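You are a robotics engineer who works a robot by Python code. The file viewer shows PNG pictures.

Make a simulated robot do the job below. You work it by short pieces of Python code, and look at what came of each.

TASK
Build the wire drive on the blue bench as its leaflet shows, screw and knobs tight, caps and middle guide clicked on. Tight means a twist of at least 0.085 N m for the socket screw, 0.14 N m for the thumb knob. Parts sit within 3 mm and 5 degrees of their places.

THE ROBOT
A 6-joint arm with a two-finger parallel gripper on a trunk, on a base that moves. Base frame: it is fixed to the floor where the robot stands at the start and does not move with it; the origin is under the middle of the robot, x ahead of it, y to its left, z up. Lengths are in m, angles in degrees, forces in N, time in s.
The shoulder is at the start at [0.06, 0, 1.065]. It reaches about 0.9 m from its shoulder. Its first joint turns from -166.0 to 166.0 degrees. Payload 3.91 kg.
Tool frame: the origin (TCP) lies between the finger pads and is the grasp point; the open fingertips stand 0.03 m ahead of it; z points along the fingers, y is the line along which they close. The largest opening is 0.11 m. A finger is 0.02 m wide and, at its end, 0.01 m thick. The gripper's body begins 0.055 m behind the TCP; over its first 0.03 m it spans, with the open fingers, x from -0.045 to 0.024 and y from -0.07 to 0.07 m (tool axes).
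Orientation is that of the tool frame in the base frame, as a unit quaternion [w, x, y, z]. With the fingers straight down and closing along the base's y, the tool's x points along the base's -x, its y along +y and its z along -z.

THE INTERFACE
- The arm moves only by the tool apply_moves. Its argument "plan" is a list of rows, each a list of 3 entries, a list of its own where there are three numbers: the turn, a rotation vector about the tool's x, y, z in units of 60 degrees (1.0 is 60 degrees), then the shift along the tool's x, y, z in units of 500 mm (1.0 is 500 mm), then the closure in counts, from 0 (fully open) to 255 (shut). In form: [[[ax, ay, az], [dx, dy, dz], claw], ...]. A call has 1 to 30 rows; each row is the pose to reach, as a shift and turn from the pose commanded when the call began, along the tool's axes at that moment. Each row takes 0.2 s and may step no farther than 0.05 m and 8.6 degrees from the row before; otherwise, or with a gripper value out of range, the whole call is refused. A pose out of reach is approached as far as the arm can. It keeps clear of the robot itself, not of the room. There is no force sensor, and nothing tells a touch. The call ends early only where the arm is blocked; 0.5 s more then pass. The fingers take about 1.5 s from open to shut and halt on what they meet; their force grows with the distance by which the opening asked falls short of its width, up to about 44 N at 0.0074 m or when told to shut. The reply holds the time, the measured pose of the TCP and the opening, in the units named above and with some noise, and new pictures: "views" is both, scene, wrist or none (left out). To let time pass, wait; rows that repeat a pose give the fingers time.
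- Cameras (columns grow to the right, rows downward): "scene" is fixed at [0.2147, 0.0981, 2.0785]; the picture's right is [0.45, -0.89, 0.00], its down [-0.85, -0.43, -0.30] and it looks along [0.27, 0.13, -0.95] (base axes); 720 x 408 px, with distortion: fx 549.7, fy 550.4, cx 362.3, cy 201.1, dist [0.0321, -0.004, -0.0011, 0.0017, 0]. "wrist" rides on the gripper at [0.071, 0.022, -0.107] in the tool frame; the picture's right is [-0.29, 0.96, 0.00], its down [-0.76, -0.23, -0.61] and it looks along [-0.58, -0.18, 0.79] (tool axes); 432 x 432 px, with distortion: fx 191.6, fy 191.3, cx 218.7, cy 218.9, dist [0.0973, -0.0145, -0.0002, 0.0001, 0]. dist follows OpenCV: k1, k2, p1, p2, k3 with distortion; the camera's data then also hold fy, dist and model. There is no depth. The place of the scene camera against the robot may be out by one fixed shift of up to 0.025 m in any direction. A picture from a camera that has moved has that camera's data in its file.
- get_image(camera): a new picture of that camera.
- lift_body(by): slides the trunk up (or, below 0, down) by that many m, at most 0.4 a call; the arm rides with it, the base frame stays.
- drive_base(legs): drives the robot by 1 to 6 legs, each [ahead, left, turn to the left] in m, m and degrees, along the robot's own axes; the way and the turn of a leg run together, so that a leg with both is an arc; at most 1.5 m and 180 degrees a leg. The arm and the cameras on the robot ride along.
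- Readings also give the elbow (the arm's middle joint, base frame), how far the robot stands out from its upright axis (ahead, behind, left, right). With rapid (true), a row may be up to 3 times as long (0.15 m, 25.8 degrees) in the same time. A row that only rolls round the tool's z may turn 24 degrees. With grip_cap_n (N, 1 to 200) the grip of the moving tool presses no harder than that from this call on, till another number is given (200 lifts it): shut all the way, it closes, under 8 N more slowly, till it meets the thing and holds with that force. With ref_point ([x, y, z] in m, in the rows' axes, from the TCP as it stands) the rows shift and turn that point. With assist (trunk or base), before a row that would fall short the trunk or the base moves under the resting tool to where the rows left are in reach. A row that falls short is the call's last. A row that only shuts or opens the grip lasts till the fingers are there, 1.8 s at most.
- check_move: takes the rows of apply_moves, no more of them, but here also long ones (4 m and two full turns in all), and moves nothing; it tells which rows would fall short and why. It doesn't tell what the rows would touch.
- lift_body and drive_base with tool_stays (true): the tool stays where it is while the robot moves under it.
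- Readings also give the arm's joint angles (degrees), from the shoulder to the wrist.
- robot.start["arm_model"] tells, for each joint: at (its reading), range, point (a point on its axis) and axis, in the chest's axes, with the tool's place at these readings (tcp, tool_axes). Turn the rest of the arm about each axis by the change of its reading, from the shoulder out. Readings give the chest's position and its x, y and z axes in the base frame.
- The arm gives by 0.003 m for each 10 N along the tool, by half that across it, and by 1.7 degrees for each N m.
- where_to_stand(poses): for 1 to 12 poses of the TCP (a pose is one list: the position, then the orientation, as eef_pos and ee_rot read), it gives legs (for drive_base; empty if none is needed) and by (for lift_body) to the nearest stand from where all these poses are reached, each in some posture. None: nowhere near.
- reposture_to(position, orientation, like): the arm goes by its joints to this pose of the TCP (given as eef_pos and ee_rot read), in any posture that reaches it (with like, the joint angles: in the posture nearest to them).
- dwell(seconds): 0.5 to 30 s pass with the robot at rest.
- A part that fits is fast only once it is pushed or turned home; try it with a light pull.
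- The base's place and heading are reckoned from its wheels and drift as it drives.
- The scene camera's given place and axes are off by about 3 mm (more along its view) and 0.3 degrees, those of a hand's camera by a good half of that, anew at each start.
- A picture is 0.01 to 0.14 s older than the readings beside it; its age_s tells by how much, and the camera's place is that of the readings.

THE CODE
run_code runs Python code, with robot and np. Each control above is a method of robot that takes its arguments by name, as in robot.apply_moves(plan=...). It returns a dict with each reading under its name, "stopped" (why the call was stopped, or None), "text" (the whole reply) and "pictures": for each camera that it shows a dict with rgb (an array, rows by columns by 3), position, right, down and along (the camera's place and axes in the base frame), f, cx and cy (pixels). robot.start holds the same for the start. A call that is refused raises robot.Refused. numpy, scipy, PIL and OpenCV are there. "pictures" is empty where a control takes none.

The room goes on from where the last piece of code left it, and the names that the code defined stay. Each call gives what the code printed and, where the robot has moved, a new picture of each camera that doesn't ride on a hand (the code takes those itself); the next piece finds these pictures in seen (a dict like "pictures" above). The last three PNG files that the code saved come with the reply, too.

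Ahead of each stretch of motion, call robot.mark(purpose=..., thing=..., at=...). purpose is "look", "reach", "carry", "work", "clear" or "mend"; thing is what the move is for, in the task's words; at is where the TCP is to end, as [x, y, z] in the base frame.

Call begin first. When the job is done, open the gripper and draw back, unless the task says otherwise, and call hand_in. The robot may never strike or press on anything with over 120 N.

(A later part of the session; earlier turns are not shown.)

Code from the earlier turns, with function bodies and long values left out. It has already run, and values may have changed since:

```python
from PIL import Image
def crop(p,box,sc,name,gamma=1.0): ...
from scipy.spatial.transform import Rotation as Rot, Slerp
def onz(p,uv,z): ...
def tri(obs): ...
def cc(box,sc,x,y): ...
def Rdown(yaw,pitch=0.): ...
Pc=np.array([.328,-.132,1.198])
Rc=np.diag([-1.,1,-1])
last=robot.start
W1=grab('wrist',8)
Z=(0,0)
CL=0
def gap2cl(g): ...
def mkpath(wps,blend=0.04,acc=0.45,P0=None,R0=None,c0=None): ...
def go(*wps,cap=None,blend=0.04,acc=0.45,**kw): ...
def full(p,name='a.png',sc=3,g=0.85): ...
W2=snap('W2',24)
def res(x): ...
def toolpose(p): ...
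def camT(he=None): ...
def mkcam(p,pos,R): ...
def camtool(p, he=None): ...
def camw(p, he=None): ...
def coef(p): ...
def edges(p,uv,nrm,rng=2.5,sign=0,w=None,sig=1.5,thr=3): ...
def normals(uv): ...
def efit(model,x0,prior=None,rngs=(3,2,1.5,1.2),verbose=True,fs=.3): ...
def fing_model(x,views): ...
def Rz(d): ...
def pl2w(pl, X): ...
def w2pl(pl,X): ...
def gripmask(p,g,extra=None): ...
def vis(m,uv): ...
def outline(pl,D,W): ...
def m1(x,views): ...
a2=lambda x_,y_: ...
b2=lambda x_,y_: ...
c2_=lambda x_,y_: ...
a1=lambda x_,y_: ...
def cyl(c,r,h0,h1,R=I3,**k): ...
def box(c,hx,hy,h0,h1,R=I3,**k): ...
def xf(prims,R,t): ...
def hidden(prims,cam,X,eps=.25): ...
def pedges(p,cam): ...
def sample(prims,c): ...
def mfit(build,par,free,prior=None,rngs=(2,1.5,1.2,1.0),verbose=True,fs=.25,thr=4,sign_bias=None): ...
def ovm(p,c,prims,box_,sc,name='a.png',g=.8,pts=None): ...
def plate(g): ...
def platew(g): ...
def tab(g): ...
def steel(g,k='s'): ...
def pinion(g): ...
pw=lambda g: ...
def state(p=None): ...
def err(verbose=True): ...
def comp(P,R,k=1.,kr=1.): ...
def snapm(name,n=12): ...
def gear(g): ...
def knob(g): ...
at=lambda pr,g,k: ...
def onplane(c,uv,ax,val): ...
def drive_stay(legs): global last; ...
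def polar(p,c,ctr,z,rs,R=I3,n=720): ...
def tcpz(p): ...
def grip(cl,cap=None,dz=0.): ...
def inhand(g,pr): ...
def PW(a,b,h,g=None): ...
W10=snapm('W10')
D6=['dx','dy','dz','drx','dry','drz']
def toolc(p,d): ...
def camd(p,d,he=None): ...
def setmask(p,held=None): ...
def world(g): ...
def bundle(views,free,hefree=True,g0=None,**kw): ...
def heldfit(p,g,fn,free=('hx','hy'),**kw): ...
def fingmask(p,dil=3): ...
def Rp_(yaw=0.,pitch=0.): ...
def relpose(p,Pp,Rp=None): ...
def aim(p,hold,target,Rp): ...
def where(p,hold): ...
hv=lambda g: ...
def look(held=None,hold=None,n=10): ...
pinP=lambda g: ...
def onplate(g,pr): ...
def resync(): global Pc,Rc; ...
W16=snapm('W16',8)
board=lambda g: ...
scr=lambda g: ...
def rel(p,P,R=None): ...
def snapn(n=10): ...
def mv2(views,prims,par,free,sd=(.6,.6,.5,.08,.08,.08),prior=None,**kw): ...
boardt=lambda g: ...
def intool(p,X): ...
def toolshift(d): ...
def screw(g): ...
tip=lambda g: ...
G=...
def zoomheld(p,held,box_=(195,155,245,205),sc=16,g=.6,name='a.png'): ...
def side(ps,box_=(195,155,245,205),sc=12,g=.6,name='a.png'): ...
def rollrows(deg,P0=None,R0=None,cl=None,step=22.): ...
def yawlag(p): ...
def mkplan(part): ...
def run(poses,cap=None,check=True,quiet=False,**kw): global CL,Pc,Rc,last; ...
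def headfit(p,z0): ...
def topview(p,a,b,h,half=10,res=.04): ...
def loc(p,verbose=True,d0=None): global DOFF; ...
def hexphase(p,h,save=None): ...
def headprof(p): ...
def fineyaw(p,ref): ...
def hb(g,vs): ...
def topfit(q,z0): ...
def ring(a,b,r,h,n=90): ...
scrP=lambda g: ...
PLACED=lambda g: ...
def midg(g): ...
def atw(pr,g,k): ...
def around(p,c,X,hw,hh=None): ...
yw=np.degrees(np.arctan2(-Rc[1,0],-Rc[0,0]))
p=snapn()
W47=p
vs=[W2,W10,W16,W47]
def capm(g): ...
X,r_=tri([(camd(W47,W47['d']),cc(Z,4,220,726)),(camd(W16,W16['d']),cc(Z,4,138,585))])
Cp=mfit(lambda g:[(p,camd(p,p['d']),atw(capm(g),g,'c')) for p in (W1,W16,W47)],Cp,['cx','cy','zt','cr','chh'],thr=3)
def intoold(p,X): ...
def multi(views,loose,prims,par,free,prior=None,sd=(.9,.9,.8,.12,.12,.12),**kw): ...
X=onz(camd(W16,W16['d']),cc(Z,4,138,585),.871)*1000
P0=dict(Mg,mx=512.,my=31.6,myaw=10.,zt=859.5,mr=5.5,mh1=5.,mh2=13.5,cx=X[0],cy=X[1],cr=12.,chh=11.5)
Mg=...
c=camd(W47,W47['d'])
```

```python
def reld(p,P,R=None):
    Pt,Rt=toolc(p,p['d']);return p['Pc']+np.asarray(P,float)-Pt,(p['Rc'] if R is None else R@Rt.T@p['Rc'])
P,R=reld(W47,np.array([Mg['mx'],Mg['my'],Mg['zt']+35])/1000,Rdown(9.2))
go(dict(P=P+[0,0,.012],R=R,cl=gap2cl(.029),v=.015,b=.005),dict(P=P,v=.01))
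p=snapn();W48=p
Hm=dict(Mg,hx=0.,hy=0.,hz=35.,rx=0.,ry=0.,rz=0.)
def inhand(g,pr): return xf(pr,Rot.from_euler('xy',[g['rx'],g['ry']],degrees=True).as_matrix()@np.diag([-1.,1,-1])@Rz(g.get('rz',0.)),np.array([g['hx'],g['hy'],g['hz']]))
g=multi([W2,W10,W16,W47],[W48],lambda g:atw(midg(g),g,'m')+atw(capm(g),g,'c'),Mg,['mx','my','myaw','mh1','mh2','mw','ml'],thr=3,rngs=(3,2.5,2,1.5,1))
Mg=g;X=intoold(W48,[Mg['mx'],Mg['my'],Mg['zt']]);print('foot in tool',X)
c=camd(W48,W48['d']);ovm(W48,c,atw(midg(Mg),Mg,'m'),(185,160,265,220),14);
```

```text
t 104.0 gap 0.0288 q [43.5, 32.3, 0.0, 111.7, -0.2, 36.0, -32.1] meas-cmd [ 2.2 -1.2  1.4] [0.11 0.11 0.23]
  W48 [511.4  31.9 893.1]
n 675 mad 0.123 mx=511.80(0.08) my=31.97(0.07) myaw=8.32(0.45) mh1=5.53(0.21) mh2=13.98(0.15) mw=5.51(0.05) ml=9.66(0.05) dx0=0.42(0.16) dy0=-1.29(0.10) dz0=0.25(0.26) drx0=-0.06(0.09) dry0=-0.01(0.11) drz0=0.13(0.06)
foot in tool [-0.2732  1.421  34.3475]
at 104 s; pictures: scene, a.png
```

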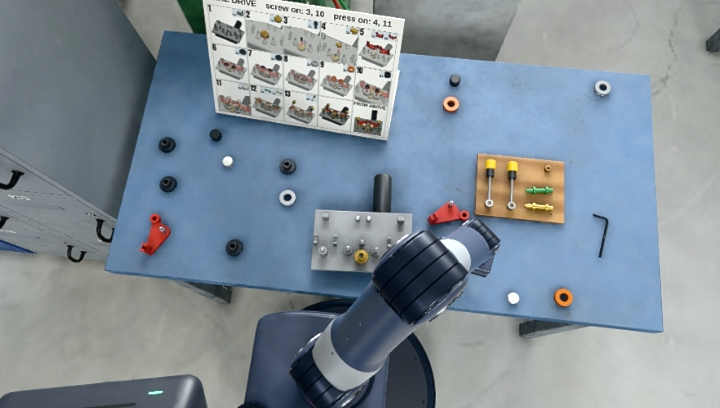

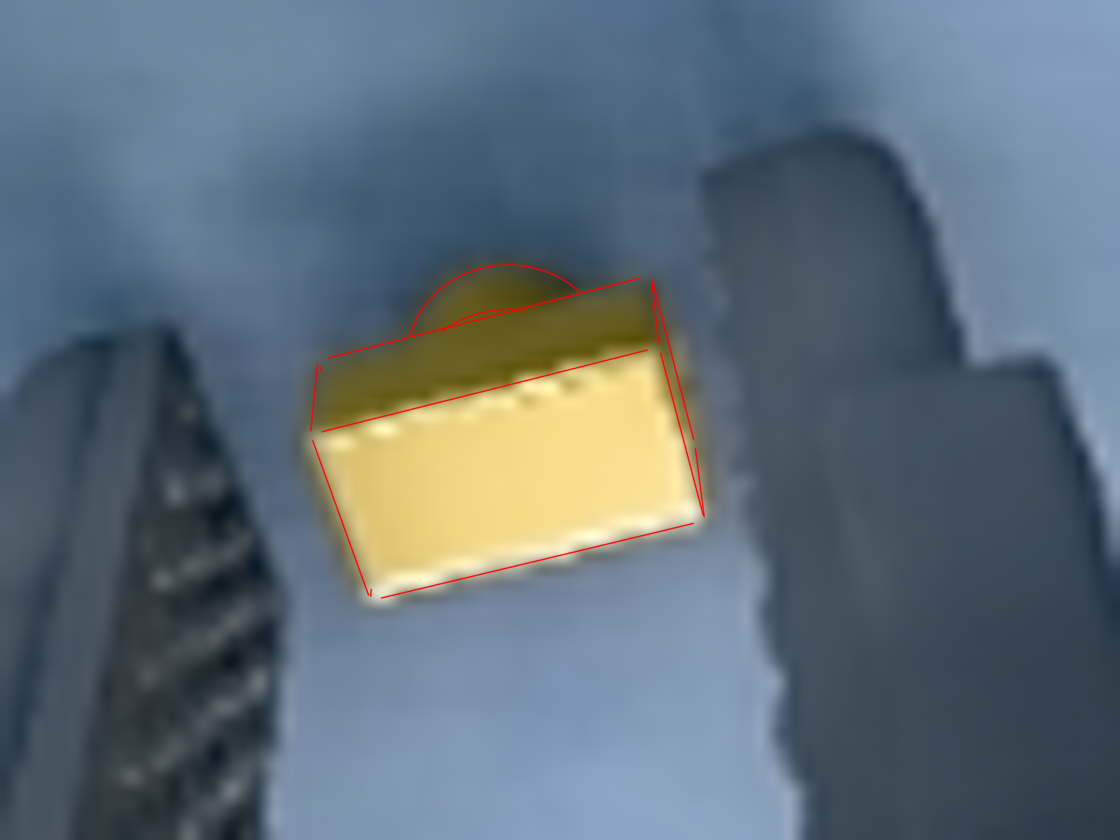

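```python
P=toolshift([0,1.4,0]);run([(P,Rc,CL),(P,Rc,255)],cap=30)
p=snapn();W49=p
Hm.update({k:Mg[k] for k in ('mh1','mh2','mw','ml','mr')},hz=34.3,hx=-.3,rz=-1.)
Hm=heldfit(p,Hm,midg,free=('hx','hy','rz'),thr=3)
assert .016<last['finger_gap']<.022
robot.mark(purpose='carry',thing='middle guide',at=[float(v) for v in PW(G['am'],0,48.4)])
go(dict(P=Pc+[0,0,.02],v=.02,b=.01),dict(P=PW(-25,-175,100),R=Rdown(16),b=.04),dict(P=PW(G['am'],-12,98),R=Rdown(G['yaw']),b=.02),dict(P=PW(G['am'],0,80),v=.02,b=.008),dict(P=PW(G['am'],0,64),v=.012))
p=look(inhand(Hm,midg(Hm)),hv(Hm));Hm2=heldfit(p,Hm,midg,free=('hx','hy','rz'),thr=3)
zoomheld(p,inhand(Hm2,midg(Hm2)),(185,140,265,220),11,.8)
```

```text
t 104.9 gap 0.0191 q [43.3, 32.3, 0.0, 111.8, -0.3, 36.0, -31.8] meas-cmd [ 1.6 -1.2 -0.5] [0.1  0.22 0.23]
  W49 [511.2  33.4 893.4]
n 52 mad 0.144 hx=-0.55(0.07) hy=-0.23(0.10) rz=-0.21(0.95)
t 107.5 gap 0.0191 q [6.3, 12.1, 0.0, 121.1, 0.0, 46.9, -10.1] meas-cmd [ 0.3 -1.7 -0.1] [-0.05  0.22  0.2 ]
  loc n 1466 mad 0.23 d [ 0.1  0.3 -0.3  0.  -0.1  0.2] | tool [-4.44 -1.95 63.66] yaw 0.38 zaxis(deg) [ 0.02 -0.06]
  held at [-3.88 -2.21 29.36]
  true-cmd [ 0.64 -1.95 -0.34] W50
n 49 mad 0.161 hx=-0.62(0.08) hy=-0.24(0.10) rz=0.23(1.10)
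at 108 s; pictures: scene, a.png
```

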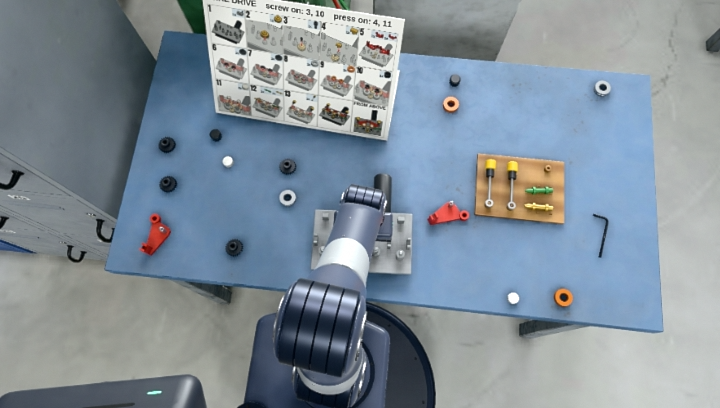

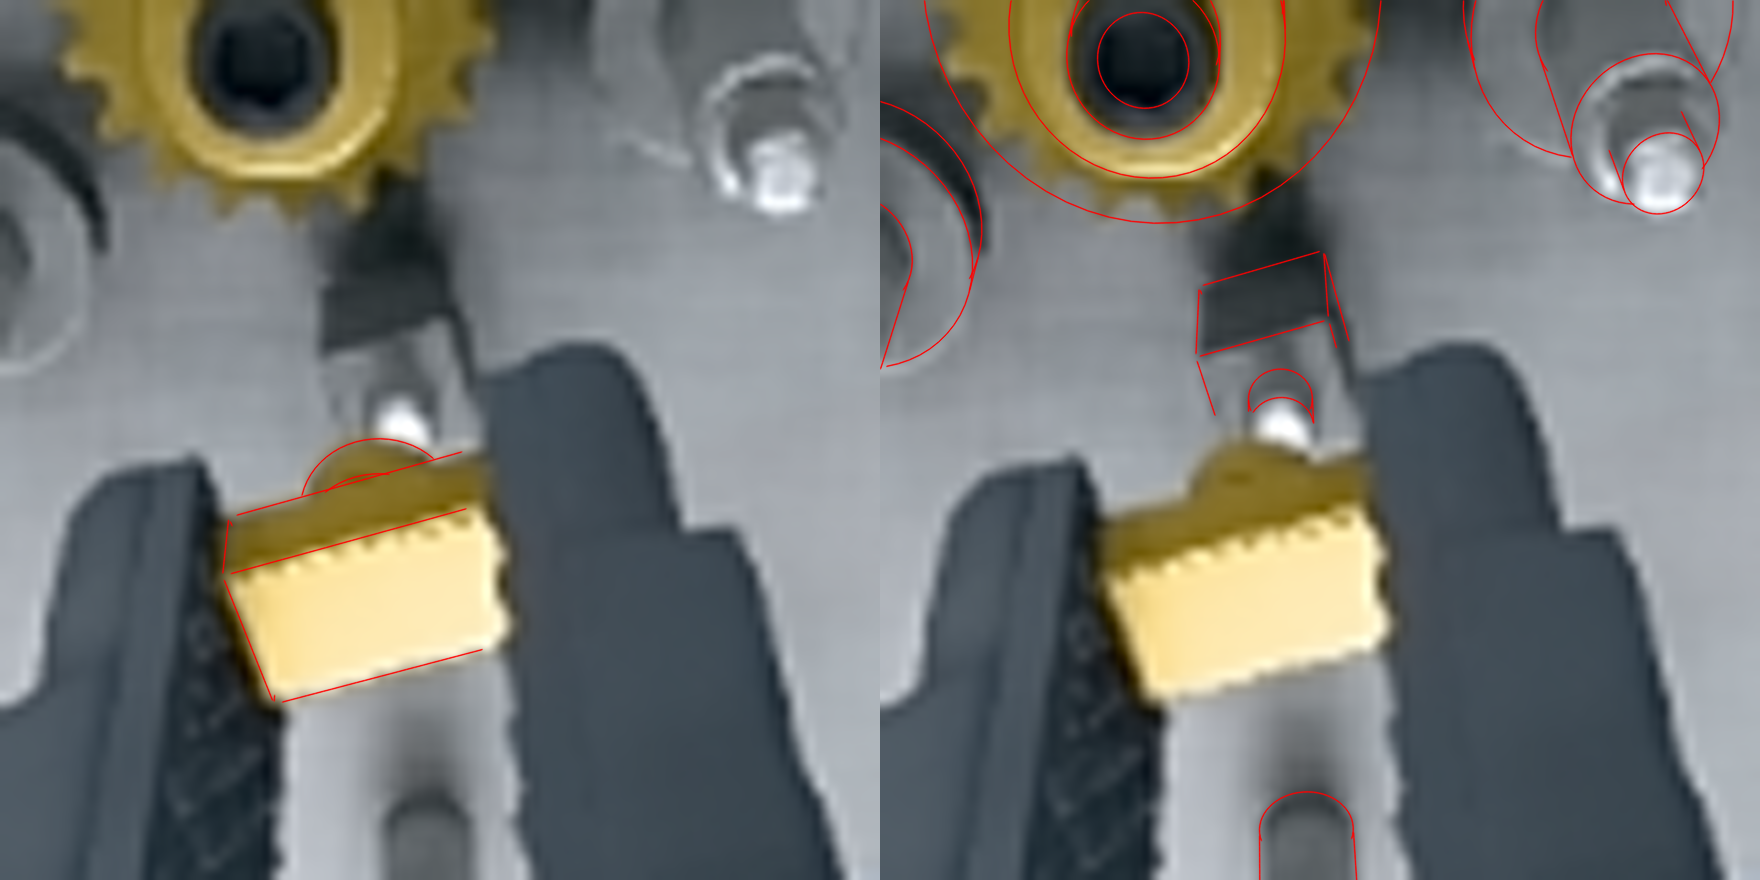

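```python
def servo(p,held,hold,target,Rp,tol=.35,tries=2,v=.008,bias=(0,0),dzs=.3):
    target=np.array(target,float)
    for i in range(tries):
        t=target.copy();
        if i==0: t[:2]+=bias
        else: t[2]=min(where(p,hold)[2],t[2])-dzs*0
        P,R=aim(p,hold,t,Rp if i==0 else p['Rp'])
        go(dict(P=P,R=R,v=v),quiet=True);p=look(held,hold)
        if np.linalg.norm(where(p,hold)[:2]-target[:2])<tol: break
    return p
Hm=Hm2;held=inhand(Hm,midg(Hm))
p=servo(p,held,hv(Hm),[G['am'],0,21.3],Rp_(0.),bias=(-.3,0))
zoomheld(p,held,(185,140,265,220),11,.8)
```

```text
loc n 1379 mad 0.24 d [ 0.6 -0.3 -0.6 -0.1  0.   0.1] | tool [-5.67  0.1  55.54] yaw -0.14 zaxis(deg) [-0.05 -0.07]
  held at [-5.08 -0.18 21.24]
  true-cmd [ 0.97 -2.09 -0.4 ] W51
at 108 s; pictures: scene, a.png
```

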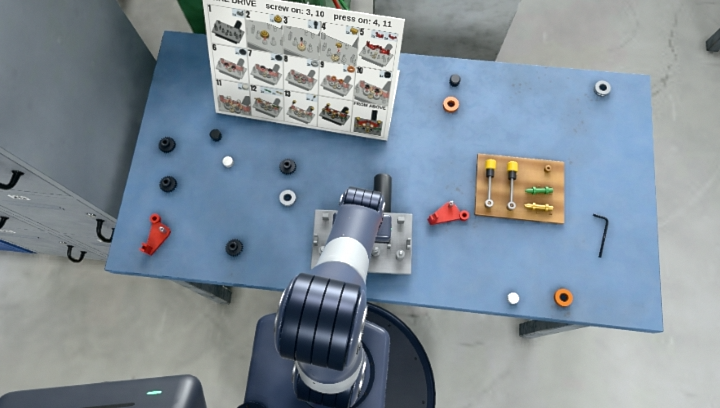

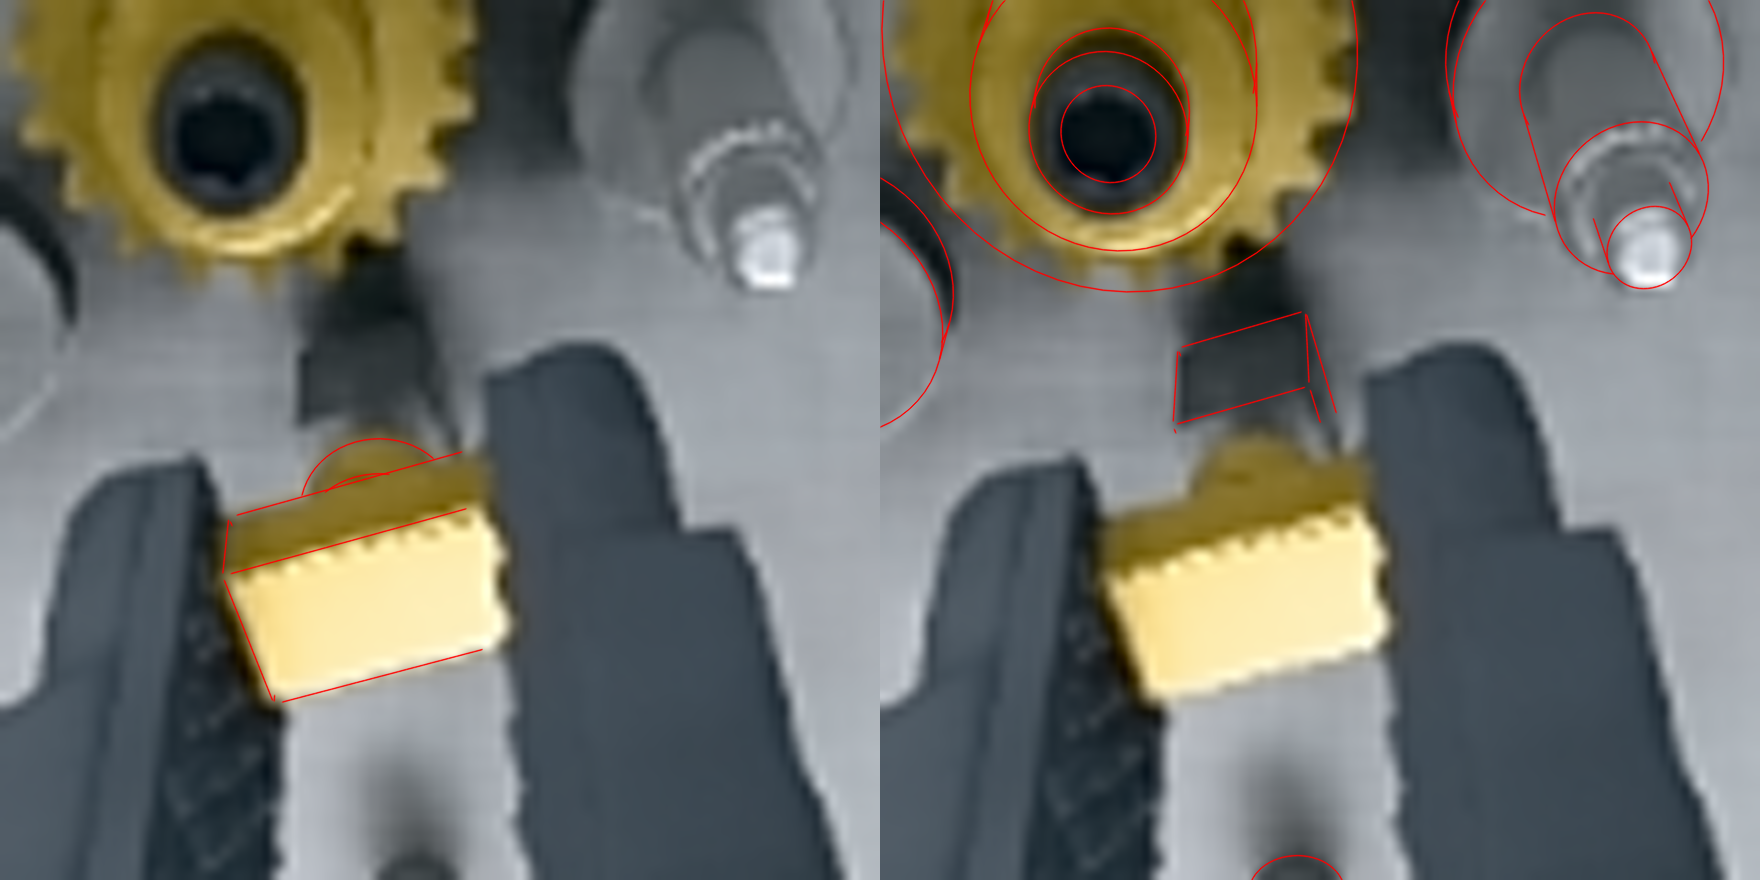

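```python
robot.mark(purpose='work',thing='middle guide',at=[float(v) for v in PW(G['am'],0,48.4)])
P,R=aim(p,hv(Hm),[G['am']-.2,0.05,14.],p['Rp'])
go(dict(P=P,R=R,v=.003))
p=look(held,hv(Hm));heldfit(p,Hm,midg,free=('hx','hy','rz'),thr=3)
zoomheld(p,held,(185,140,265,220),11,.8)
```

```text
t 109.2 gap 0.0191 q [5.6, 14.2, 0.0, 122.4, -0.3, 43.2, -8.7] meas-cmd [ 1.5 -0.6  0.9] [-0.11 -0.29  0.13]
  loc n 1334 mad 0.26 d [-0.6 -1.  -0.3  0.   0.   0.2] | tool [-4.85  0.41 48.76] yaw -0.15 zaxis(deg) [ 0.18 -0.23]
  held at [-4.12  0.04 14.47]
  true-cmd [ 1.99 -2.01  0.06] W52
n 51 mad 0.198 hx=-0.57(0.09) hy=-0.28(0.10) rz=0.02(1.08)
at 109 s; pictures: scene, a.png
```

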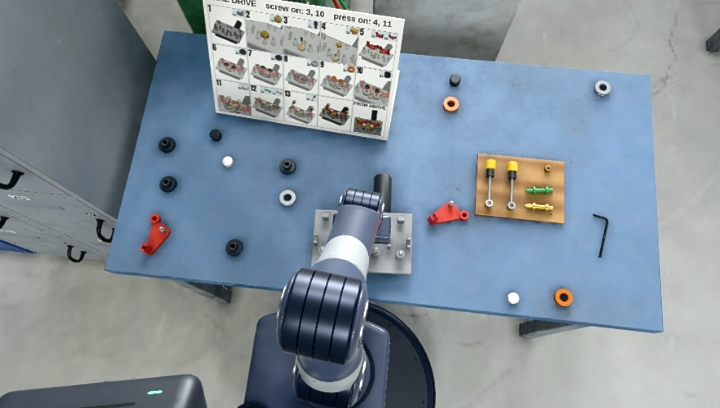

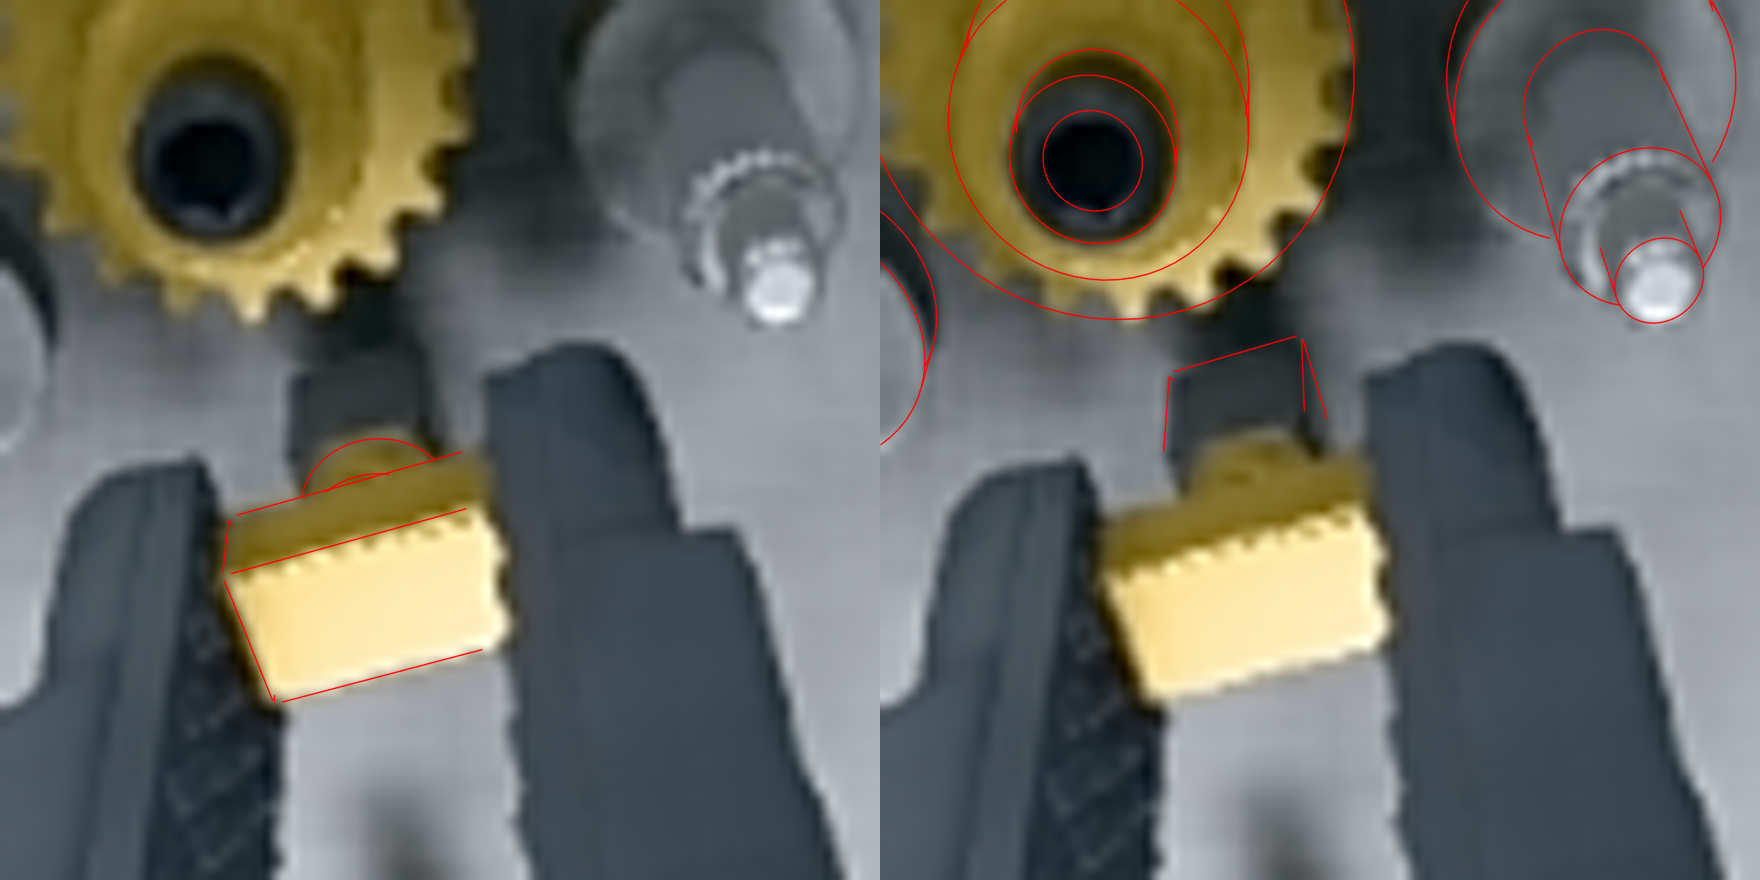

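```python
def pshift(d): return Pc+Rz(G['yaw'])@np.asarray(d,float)/1000
Ppress=pshift([.5,0,0])
go(dict(P=Ppress+[0,0,-.006],v=.003),cap=200)
p=look(held,hv(Hm));heldfit(p,Hm,midg,free=('hx','hy','rz'),thr=3)
zoomheld(p,held,(185,140,265,220),11,.8)
```

```text
t 109.9 gap 0.0185 q [5.8, 14.7, 0.0, 122.3, 0.1, 42.9, -9.2] meas-cmd [ 2.5 -1.6  4.4] [ 0.   -0.26  0.01]
  loc n 1331 mad 0.25 d [-0.3 -0.2 -1.  -0.   0.   0.2] | tool [-4.53 -0.05 47.47] yaw -0.14 zaxis(deg) [0.18 0.06]
  held at [-3.81 -0.26 13.17]
  true-cmd [ 1.8  -2.48  4.76] W53
n 51 mad 0.167 hx=-0.47(0.08) hy=-0.25(0.10) rz=-0.00(1.05)
at 110 s; pictures: scene, a.png
```

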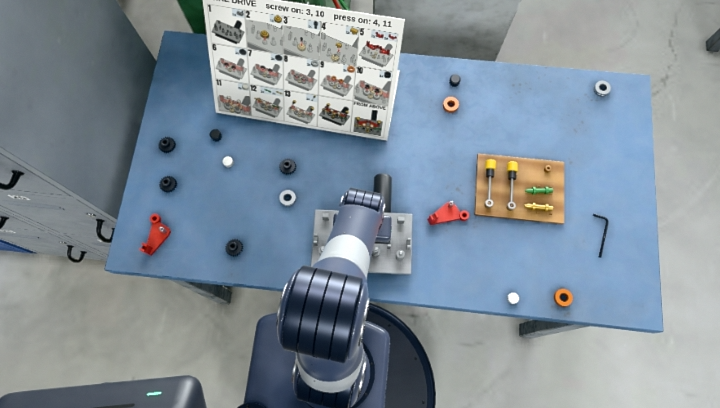

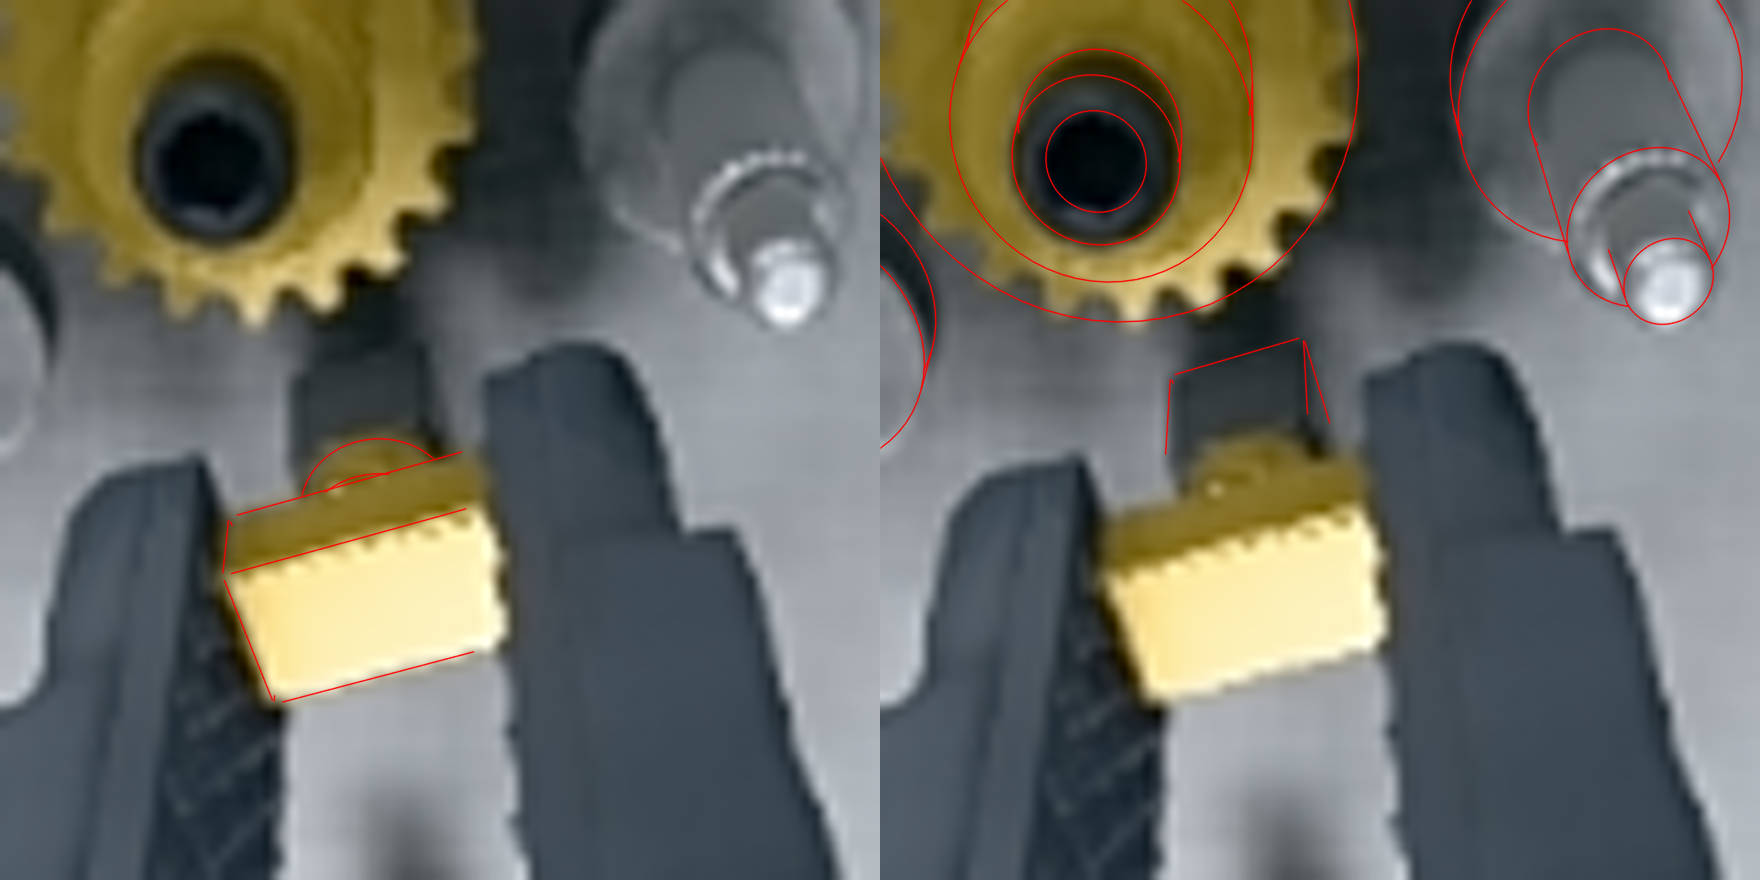

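```python
go(dict(P=Ppress+[0,0,-.0105],v=.003))
p=look(held,hv(Hm));heldfit(p,Hm,midg,free=('hx','hy','rz'),thr=3);W54=p
zfree=p['Pp'][2]+.4-w2pl([G['x'],G['y'],G['z'],G['yaw']],Pc)[2];print('relief',zfree)
go(dict(P=Pc+[0,0,(zfree+1.5)/1000],v=.005))
p=look(held,hv(Hm));heldfit(p,Hm,midg,free=('hx','hy','rz'),thr=3);W55=p
side([W54,W55],(185,140,265,220),10,.8)
```

```text
t 110.6 gap 0.0185 q [5.8, 14.6, 0.0, 122.5, 0.0, 42.5, -8.9] meas-cmd [ 2.4 -1.6  8.7] [ 0.05 -0.49 -0.01]
  loc n 1324 mad 0.25 d [-0.1 -0.5 -1.9 -0.  -0.1  0.2] | tool [-4.64  0.02 47.31] yaw -0.28 zaxis(deg) [ 0.56 -0.12]
  held at [-3.69 -0.3  13.02]
  true-cmd [ 1.7  -2.41  9.11] W54
n 52 mad 0.206 hx=-0.64(0.08) hy=-0.25(0.10) rz=0.04(1.03)
relief 9.505762757650722
t 111.4 gap 0.0185 q [5.8, 14.3, 0.0, 122.5, 0.0, 42.7, -8.9] meas-cmd [ 2.5 -1.6 -2.4] [-0.09 -0.4  -0.12]
  loc n 1321 mad 0.26 d [-0.2 -0.4 -1.9 -0.  -0.1  0.2] | tool [-4.57  0.04 47.2 ] yaw -0.33 zaxis(deg) [ 0.45 -0.13]
  held at [-3.68 -0.29 12.91]
  true-cmd [ 1.76 -2.39 -2.01] W55
n 51 mad 0.222 hx=-0.69(0.08) hy=-0.26(0.10) rz=-0.15(1.00)
at 111 s; pictures: scene, a.png
```

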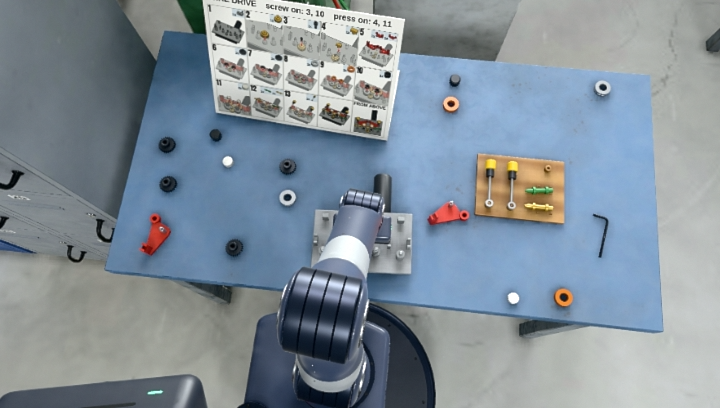

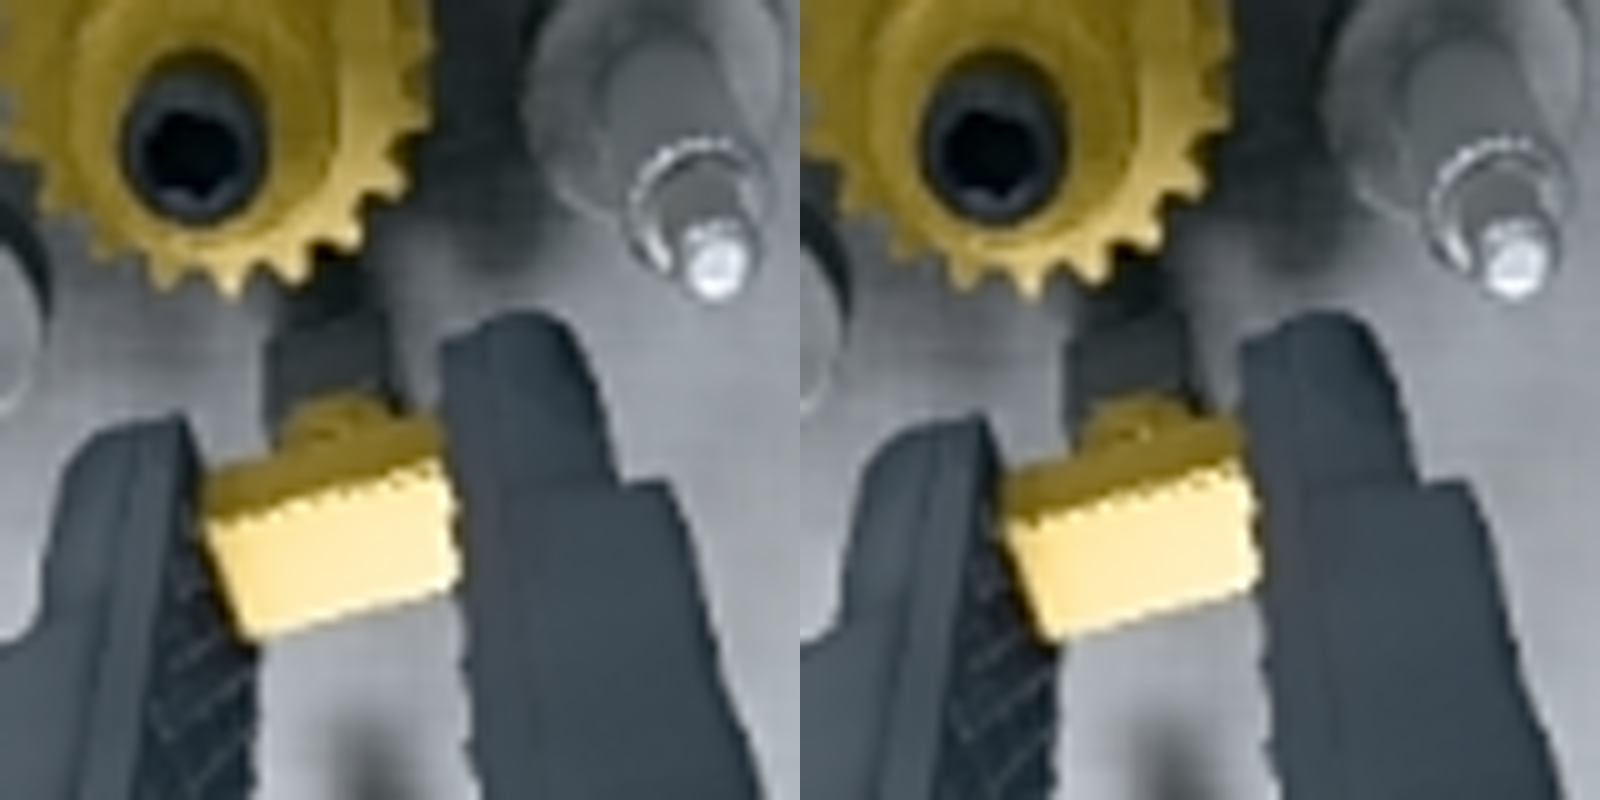

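```python
robot.mark(purpose='clear',thing='middle guide',at=[float(v) for v in Pc+[0,0,.05]])
P=Pc+[0,0,-.0015]
run([(P,Rc,CL),(P,Rc,gap2cl(.027))]+mkpath([dict(P=P+[0,0,.045],v=.03)],P0=P,c0=gap2cl(.027)))
p=look();W56=p
midP=lambda g:xf(midg(g),Rz(g['mya']),np.array([g['ma'],g['mb'],g['mz']]))
G.update({k:Mg[k] for k in ('mh1','mh2','mw','ml','mr')},ma=G['am'],mb=0.,mz=14.1,mya=0.)
g=mfit(lambda g:[(p,camd(p,p['d']),onplate(g,midP(g)))],G,['mb','mz','mya','mw','ml'],thr=3)
ovm(p,camd(p,p['d']),onplate(g,midP(g)+plate(g)+PLACED(g)),(170,100,290,190),12,g=1);
robot.mark(purpose='reach',thing='right red arm',at=[.628,.059,.90])
go(dict(P=PW(30,-110,104),R=Rdown(-8),cl=gap2cl(.036),b=.05),dict(P=[.628,.059,.99],R=Rdown(-37),b=.025),dict(P=[.628,.059,.95],v=.025))
p=snapn(16);W57=p;full(p,'b.png',sc=4)
```

```text
t 113.0 gap 0.0268 q [5.4, 7.3, 0.0, 119.3, -0.2, 53.4, -8.5] meas-cmd [-1.1 -0.7  0.8] [-0.21  0.16 -0.12]
  loc n 1505 mad 0.24 d [-0.5 -0.5 -0.6  0.  -0.1  0.2] | tool [-6.88  1.86 93.81] yaw -0.33 zaxis(deg) [ 0.08 -0.15]
  true-cmd [-0.55 -0.56  1.1 ] W56
n 74 mad 0.178 mb=-0.02(0.10) mz=15.37(0.22) mya=-0.80(0.97) mw=5.42(0.10) ml=9.20(0.10)
t 115.9 gap 0.0355 q [34.4, 36.1, 0.0, 89.7, 0.0, 54.2, 23.1] meas-cmd [ 0.2 -0.8  0.7] [0.04 0.11 0.17]
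  W57 [628.   59.8 951.5]
at 116 s; pictures: scene, a.png, b.png
```

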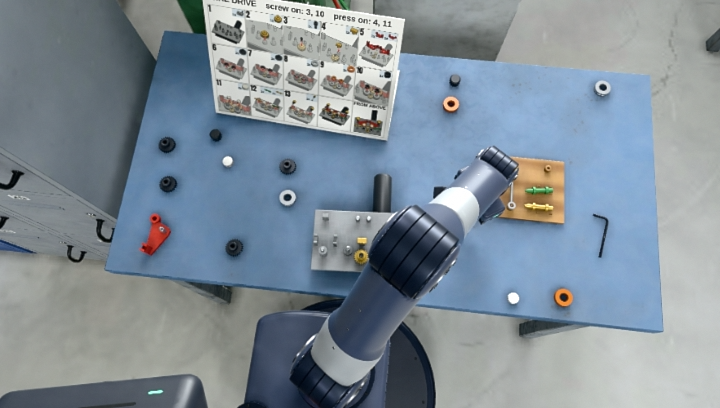

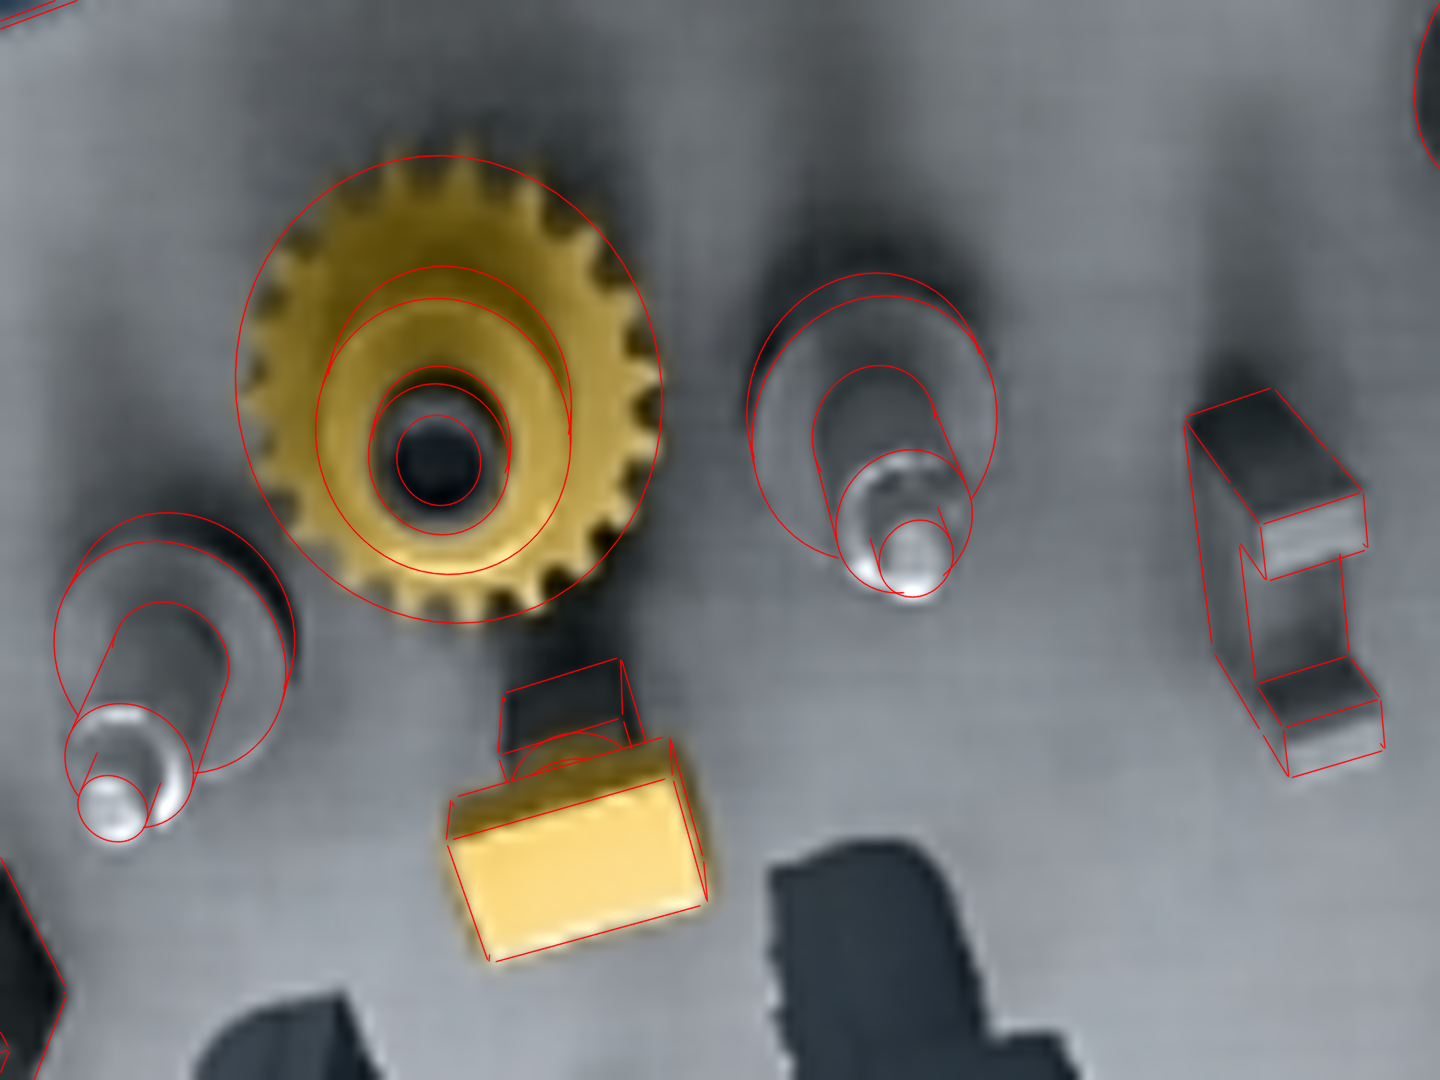

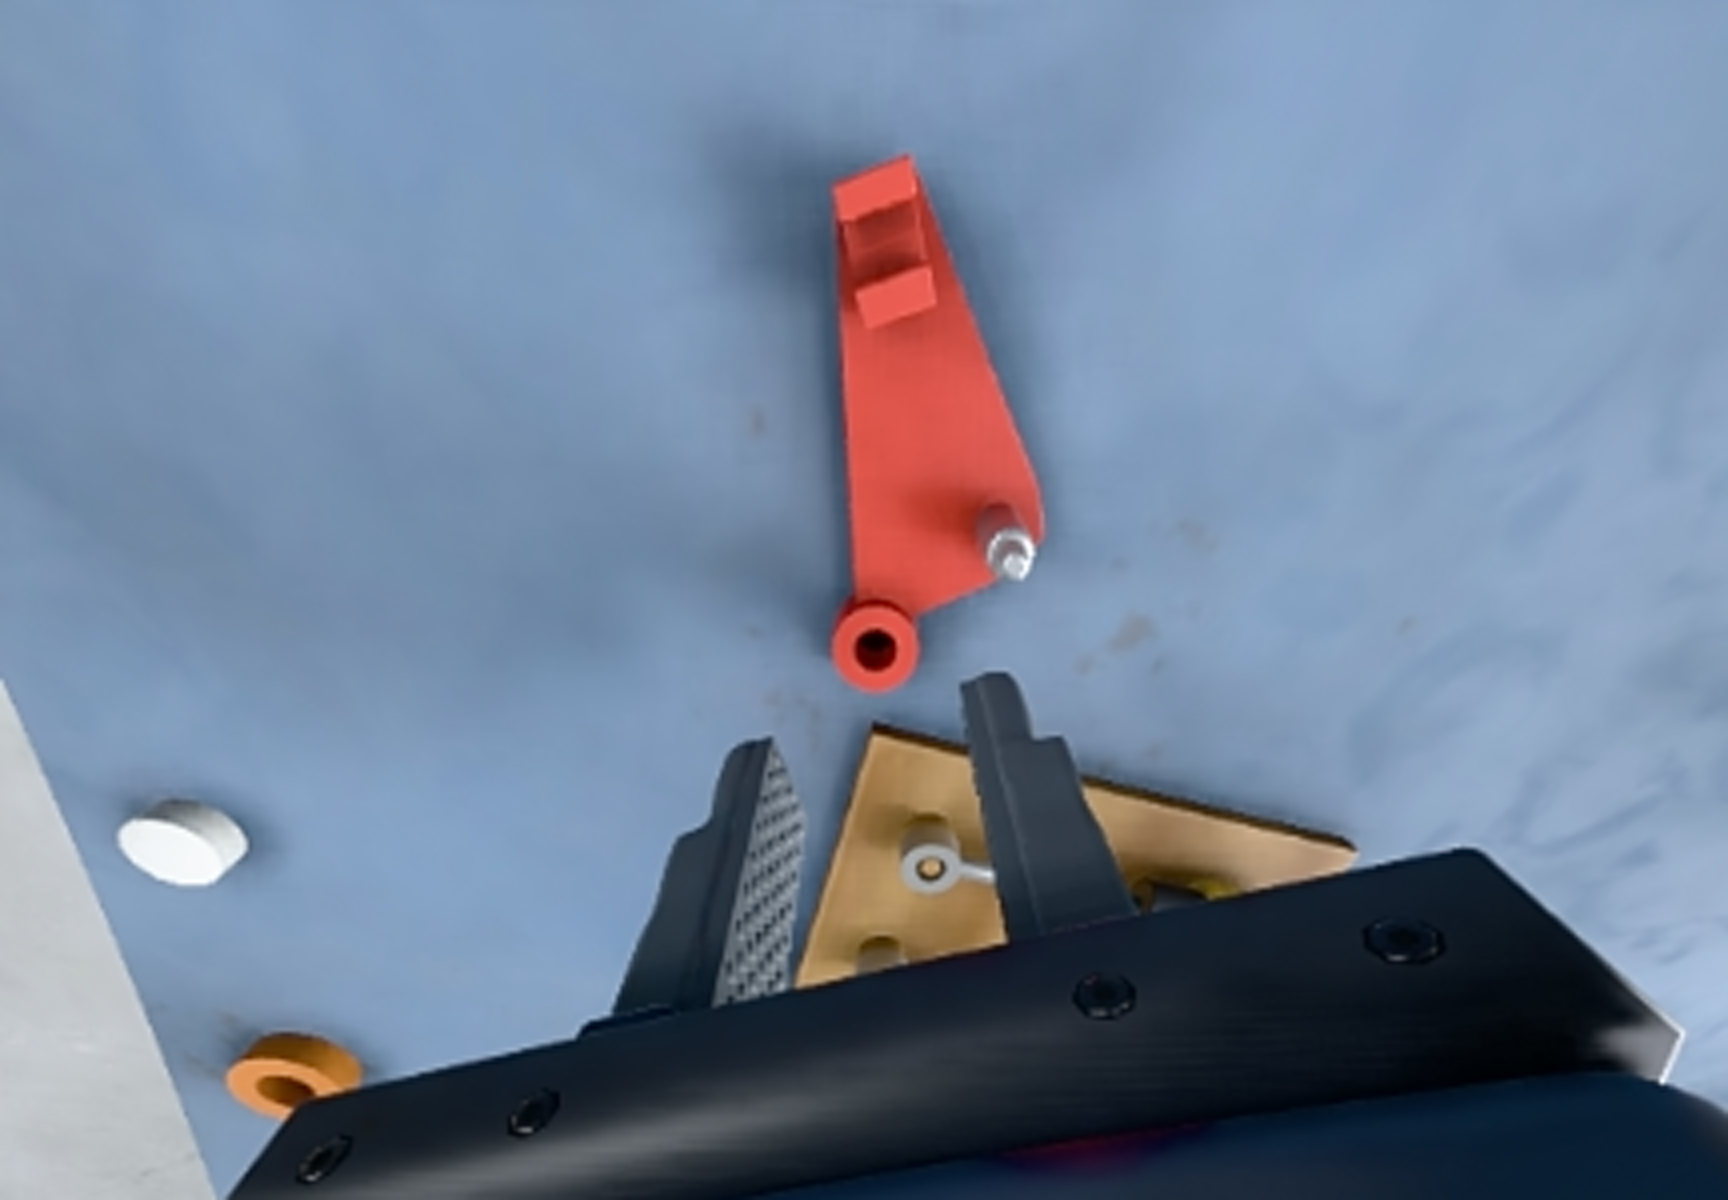

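```python
G.update(mz=14.1,mh1=5.3,mh2=15.1,mr=5.6,mw=5.45,ml=9.6)
PL0=PLACED
PLACED=lambda g:PL0(g)+midP(g)
ZT=860.1
def armm(g,s):
    """s=-1 right arm, +1 left arm; origin at pivot, plate axes"""
    pc=(g['Apa'],s*g['Apb']);fa,fb=g['Afa'],s*g['Afb']
    P=[cyl((0,0),g['Abr'],0,g['Abh'],n=50),cyl((0,0),g['Abi'],0,g['Abh'],hole=1,n=30),
       cyl(pc,g['Apr'],g['At'],g['Aph'],wt=.8),cyl(pc,g['Asr'],g['Aph'],g['Ash'],use='ts',wt=.6),
       box((fa,fb),g['Afx'],g['Afo'],g['At'],g['Afs'],use='bs',n=6,ns=8)]
    for q in (1,-1): P+=[box((fa,fb+q*(g['Afo']+g['Afi'])/2),g['Afx'],(g['Afo']-g['Afi'])/2,g['Afs'],g['Afh'],use='ts',n=8,ns=3)]
    # flat body, as hidden-line blockers and outline strips
    def strip(p0,p1,w):
        p0=np.array(p0);p1=np.array(p1);d=p1-p0;L=np.linalg.norm(d);ang=np.degrees(np.arctan2(d[1],d[0]));nv=np.array([-d[1],d[0]])/L
        return box((p0+p1)/2+nv*w,L/2,abs(w),0,g['At'],R=Rz(ang),use='',wt=0)
    return P
c=camw(W57)
def w_(u,h): return onz(c,cc(Z,4,*u),(ZT+h)/1000)*1000
for nm,u,h in [('boss',(875,650),18),('pinbase',(1000,527),8),('stud',(1015,566),39),('pintop',(1011,553),31),('f1',(834,187),45),('f2',(910,155),45),('f3',(934,302),45),('f4',(868,329),45),('f5',(842,222),45),('f6',(855,292),45)]: print(nm,w_(u,h).round(1))
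crop(W57,(195,30,275,180),10,'a.png',1.0)
print(tri([(camw(W57),cc(Z,4,875,650)),(camd(W1,W1['d']),cc((90,135),6,479,274))]),tri([(camw(W57),cc(Z,4,875,650)),(camd(W10,W10['d']),cc(Z,4,434,1040))]))
crop(W16,(200,205,240,250),20,'b.png');crop(W10,(98,230,160,270),20,'c.png')
```

```text
boss [625.3  62.8 878.1]
pinbase [633.9  99.5 868.1]
stud [632.9  99.3 899.1]
pintop [633.   99.6 891.1]
f1 [574.6 121.9 905.1]
f2 [581.5 130.9 905.1]
f3 [594.2 120.8 905.1]
f4 [587.7 112.1 905.1]
f5 [577.5 119.6 905.1]
f6 [583.5 114.5 905.1]
(array([0.6262, 0.0613, 0.8747]), [array([-0.1493,  0.4115]), array([ 0.1642, -0.0502])]) (array([0.6258, 0.062 , 0.8758]), [array([-0.0118,  0.0089]), array([0.0102, 0.0011])])
at 116 s; pictures: a.png, b.png, c.png
```

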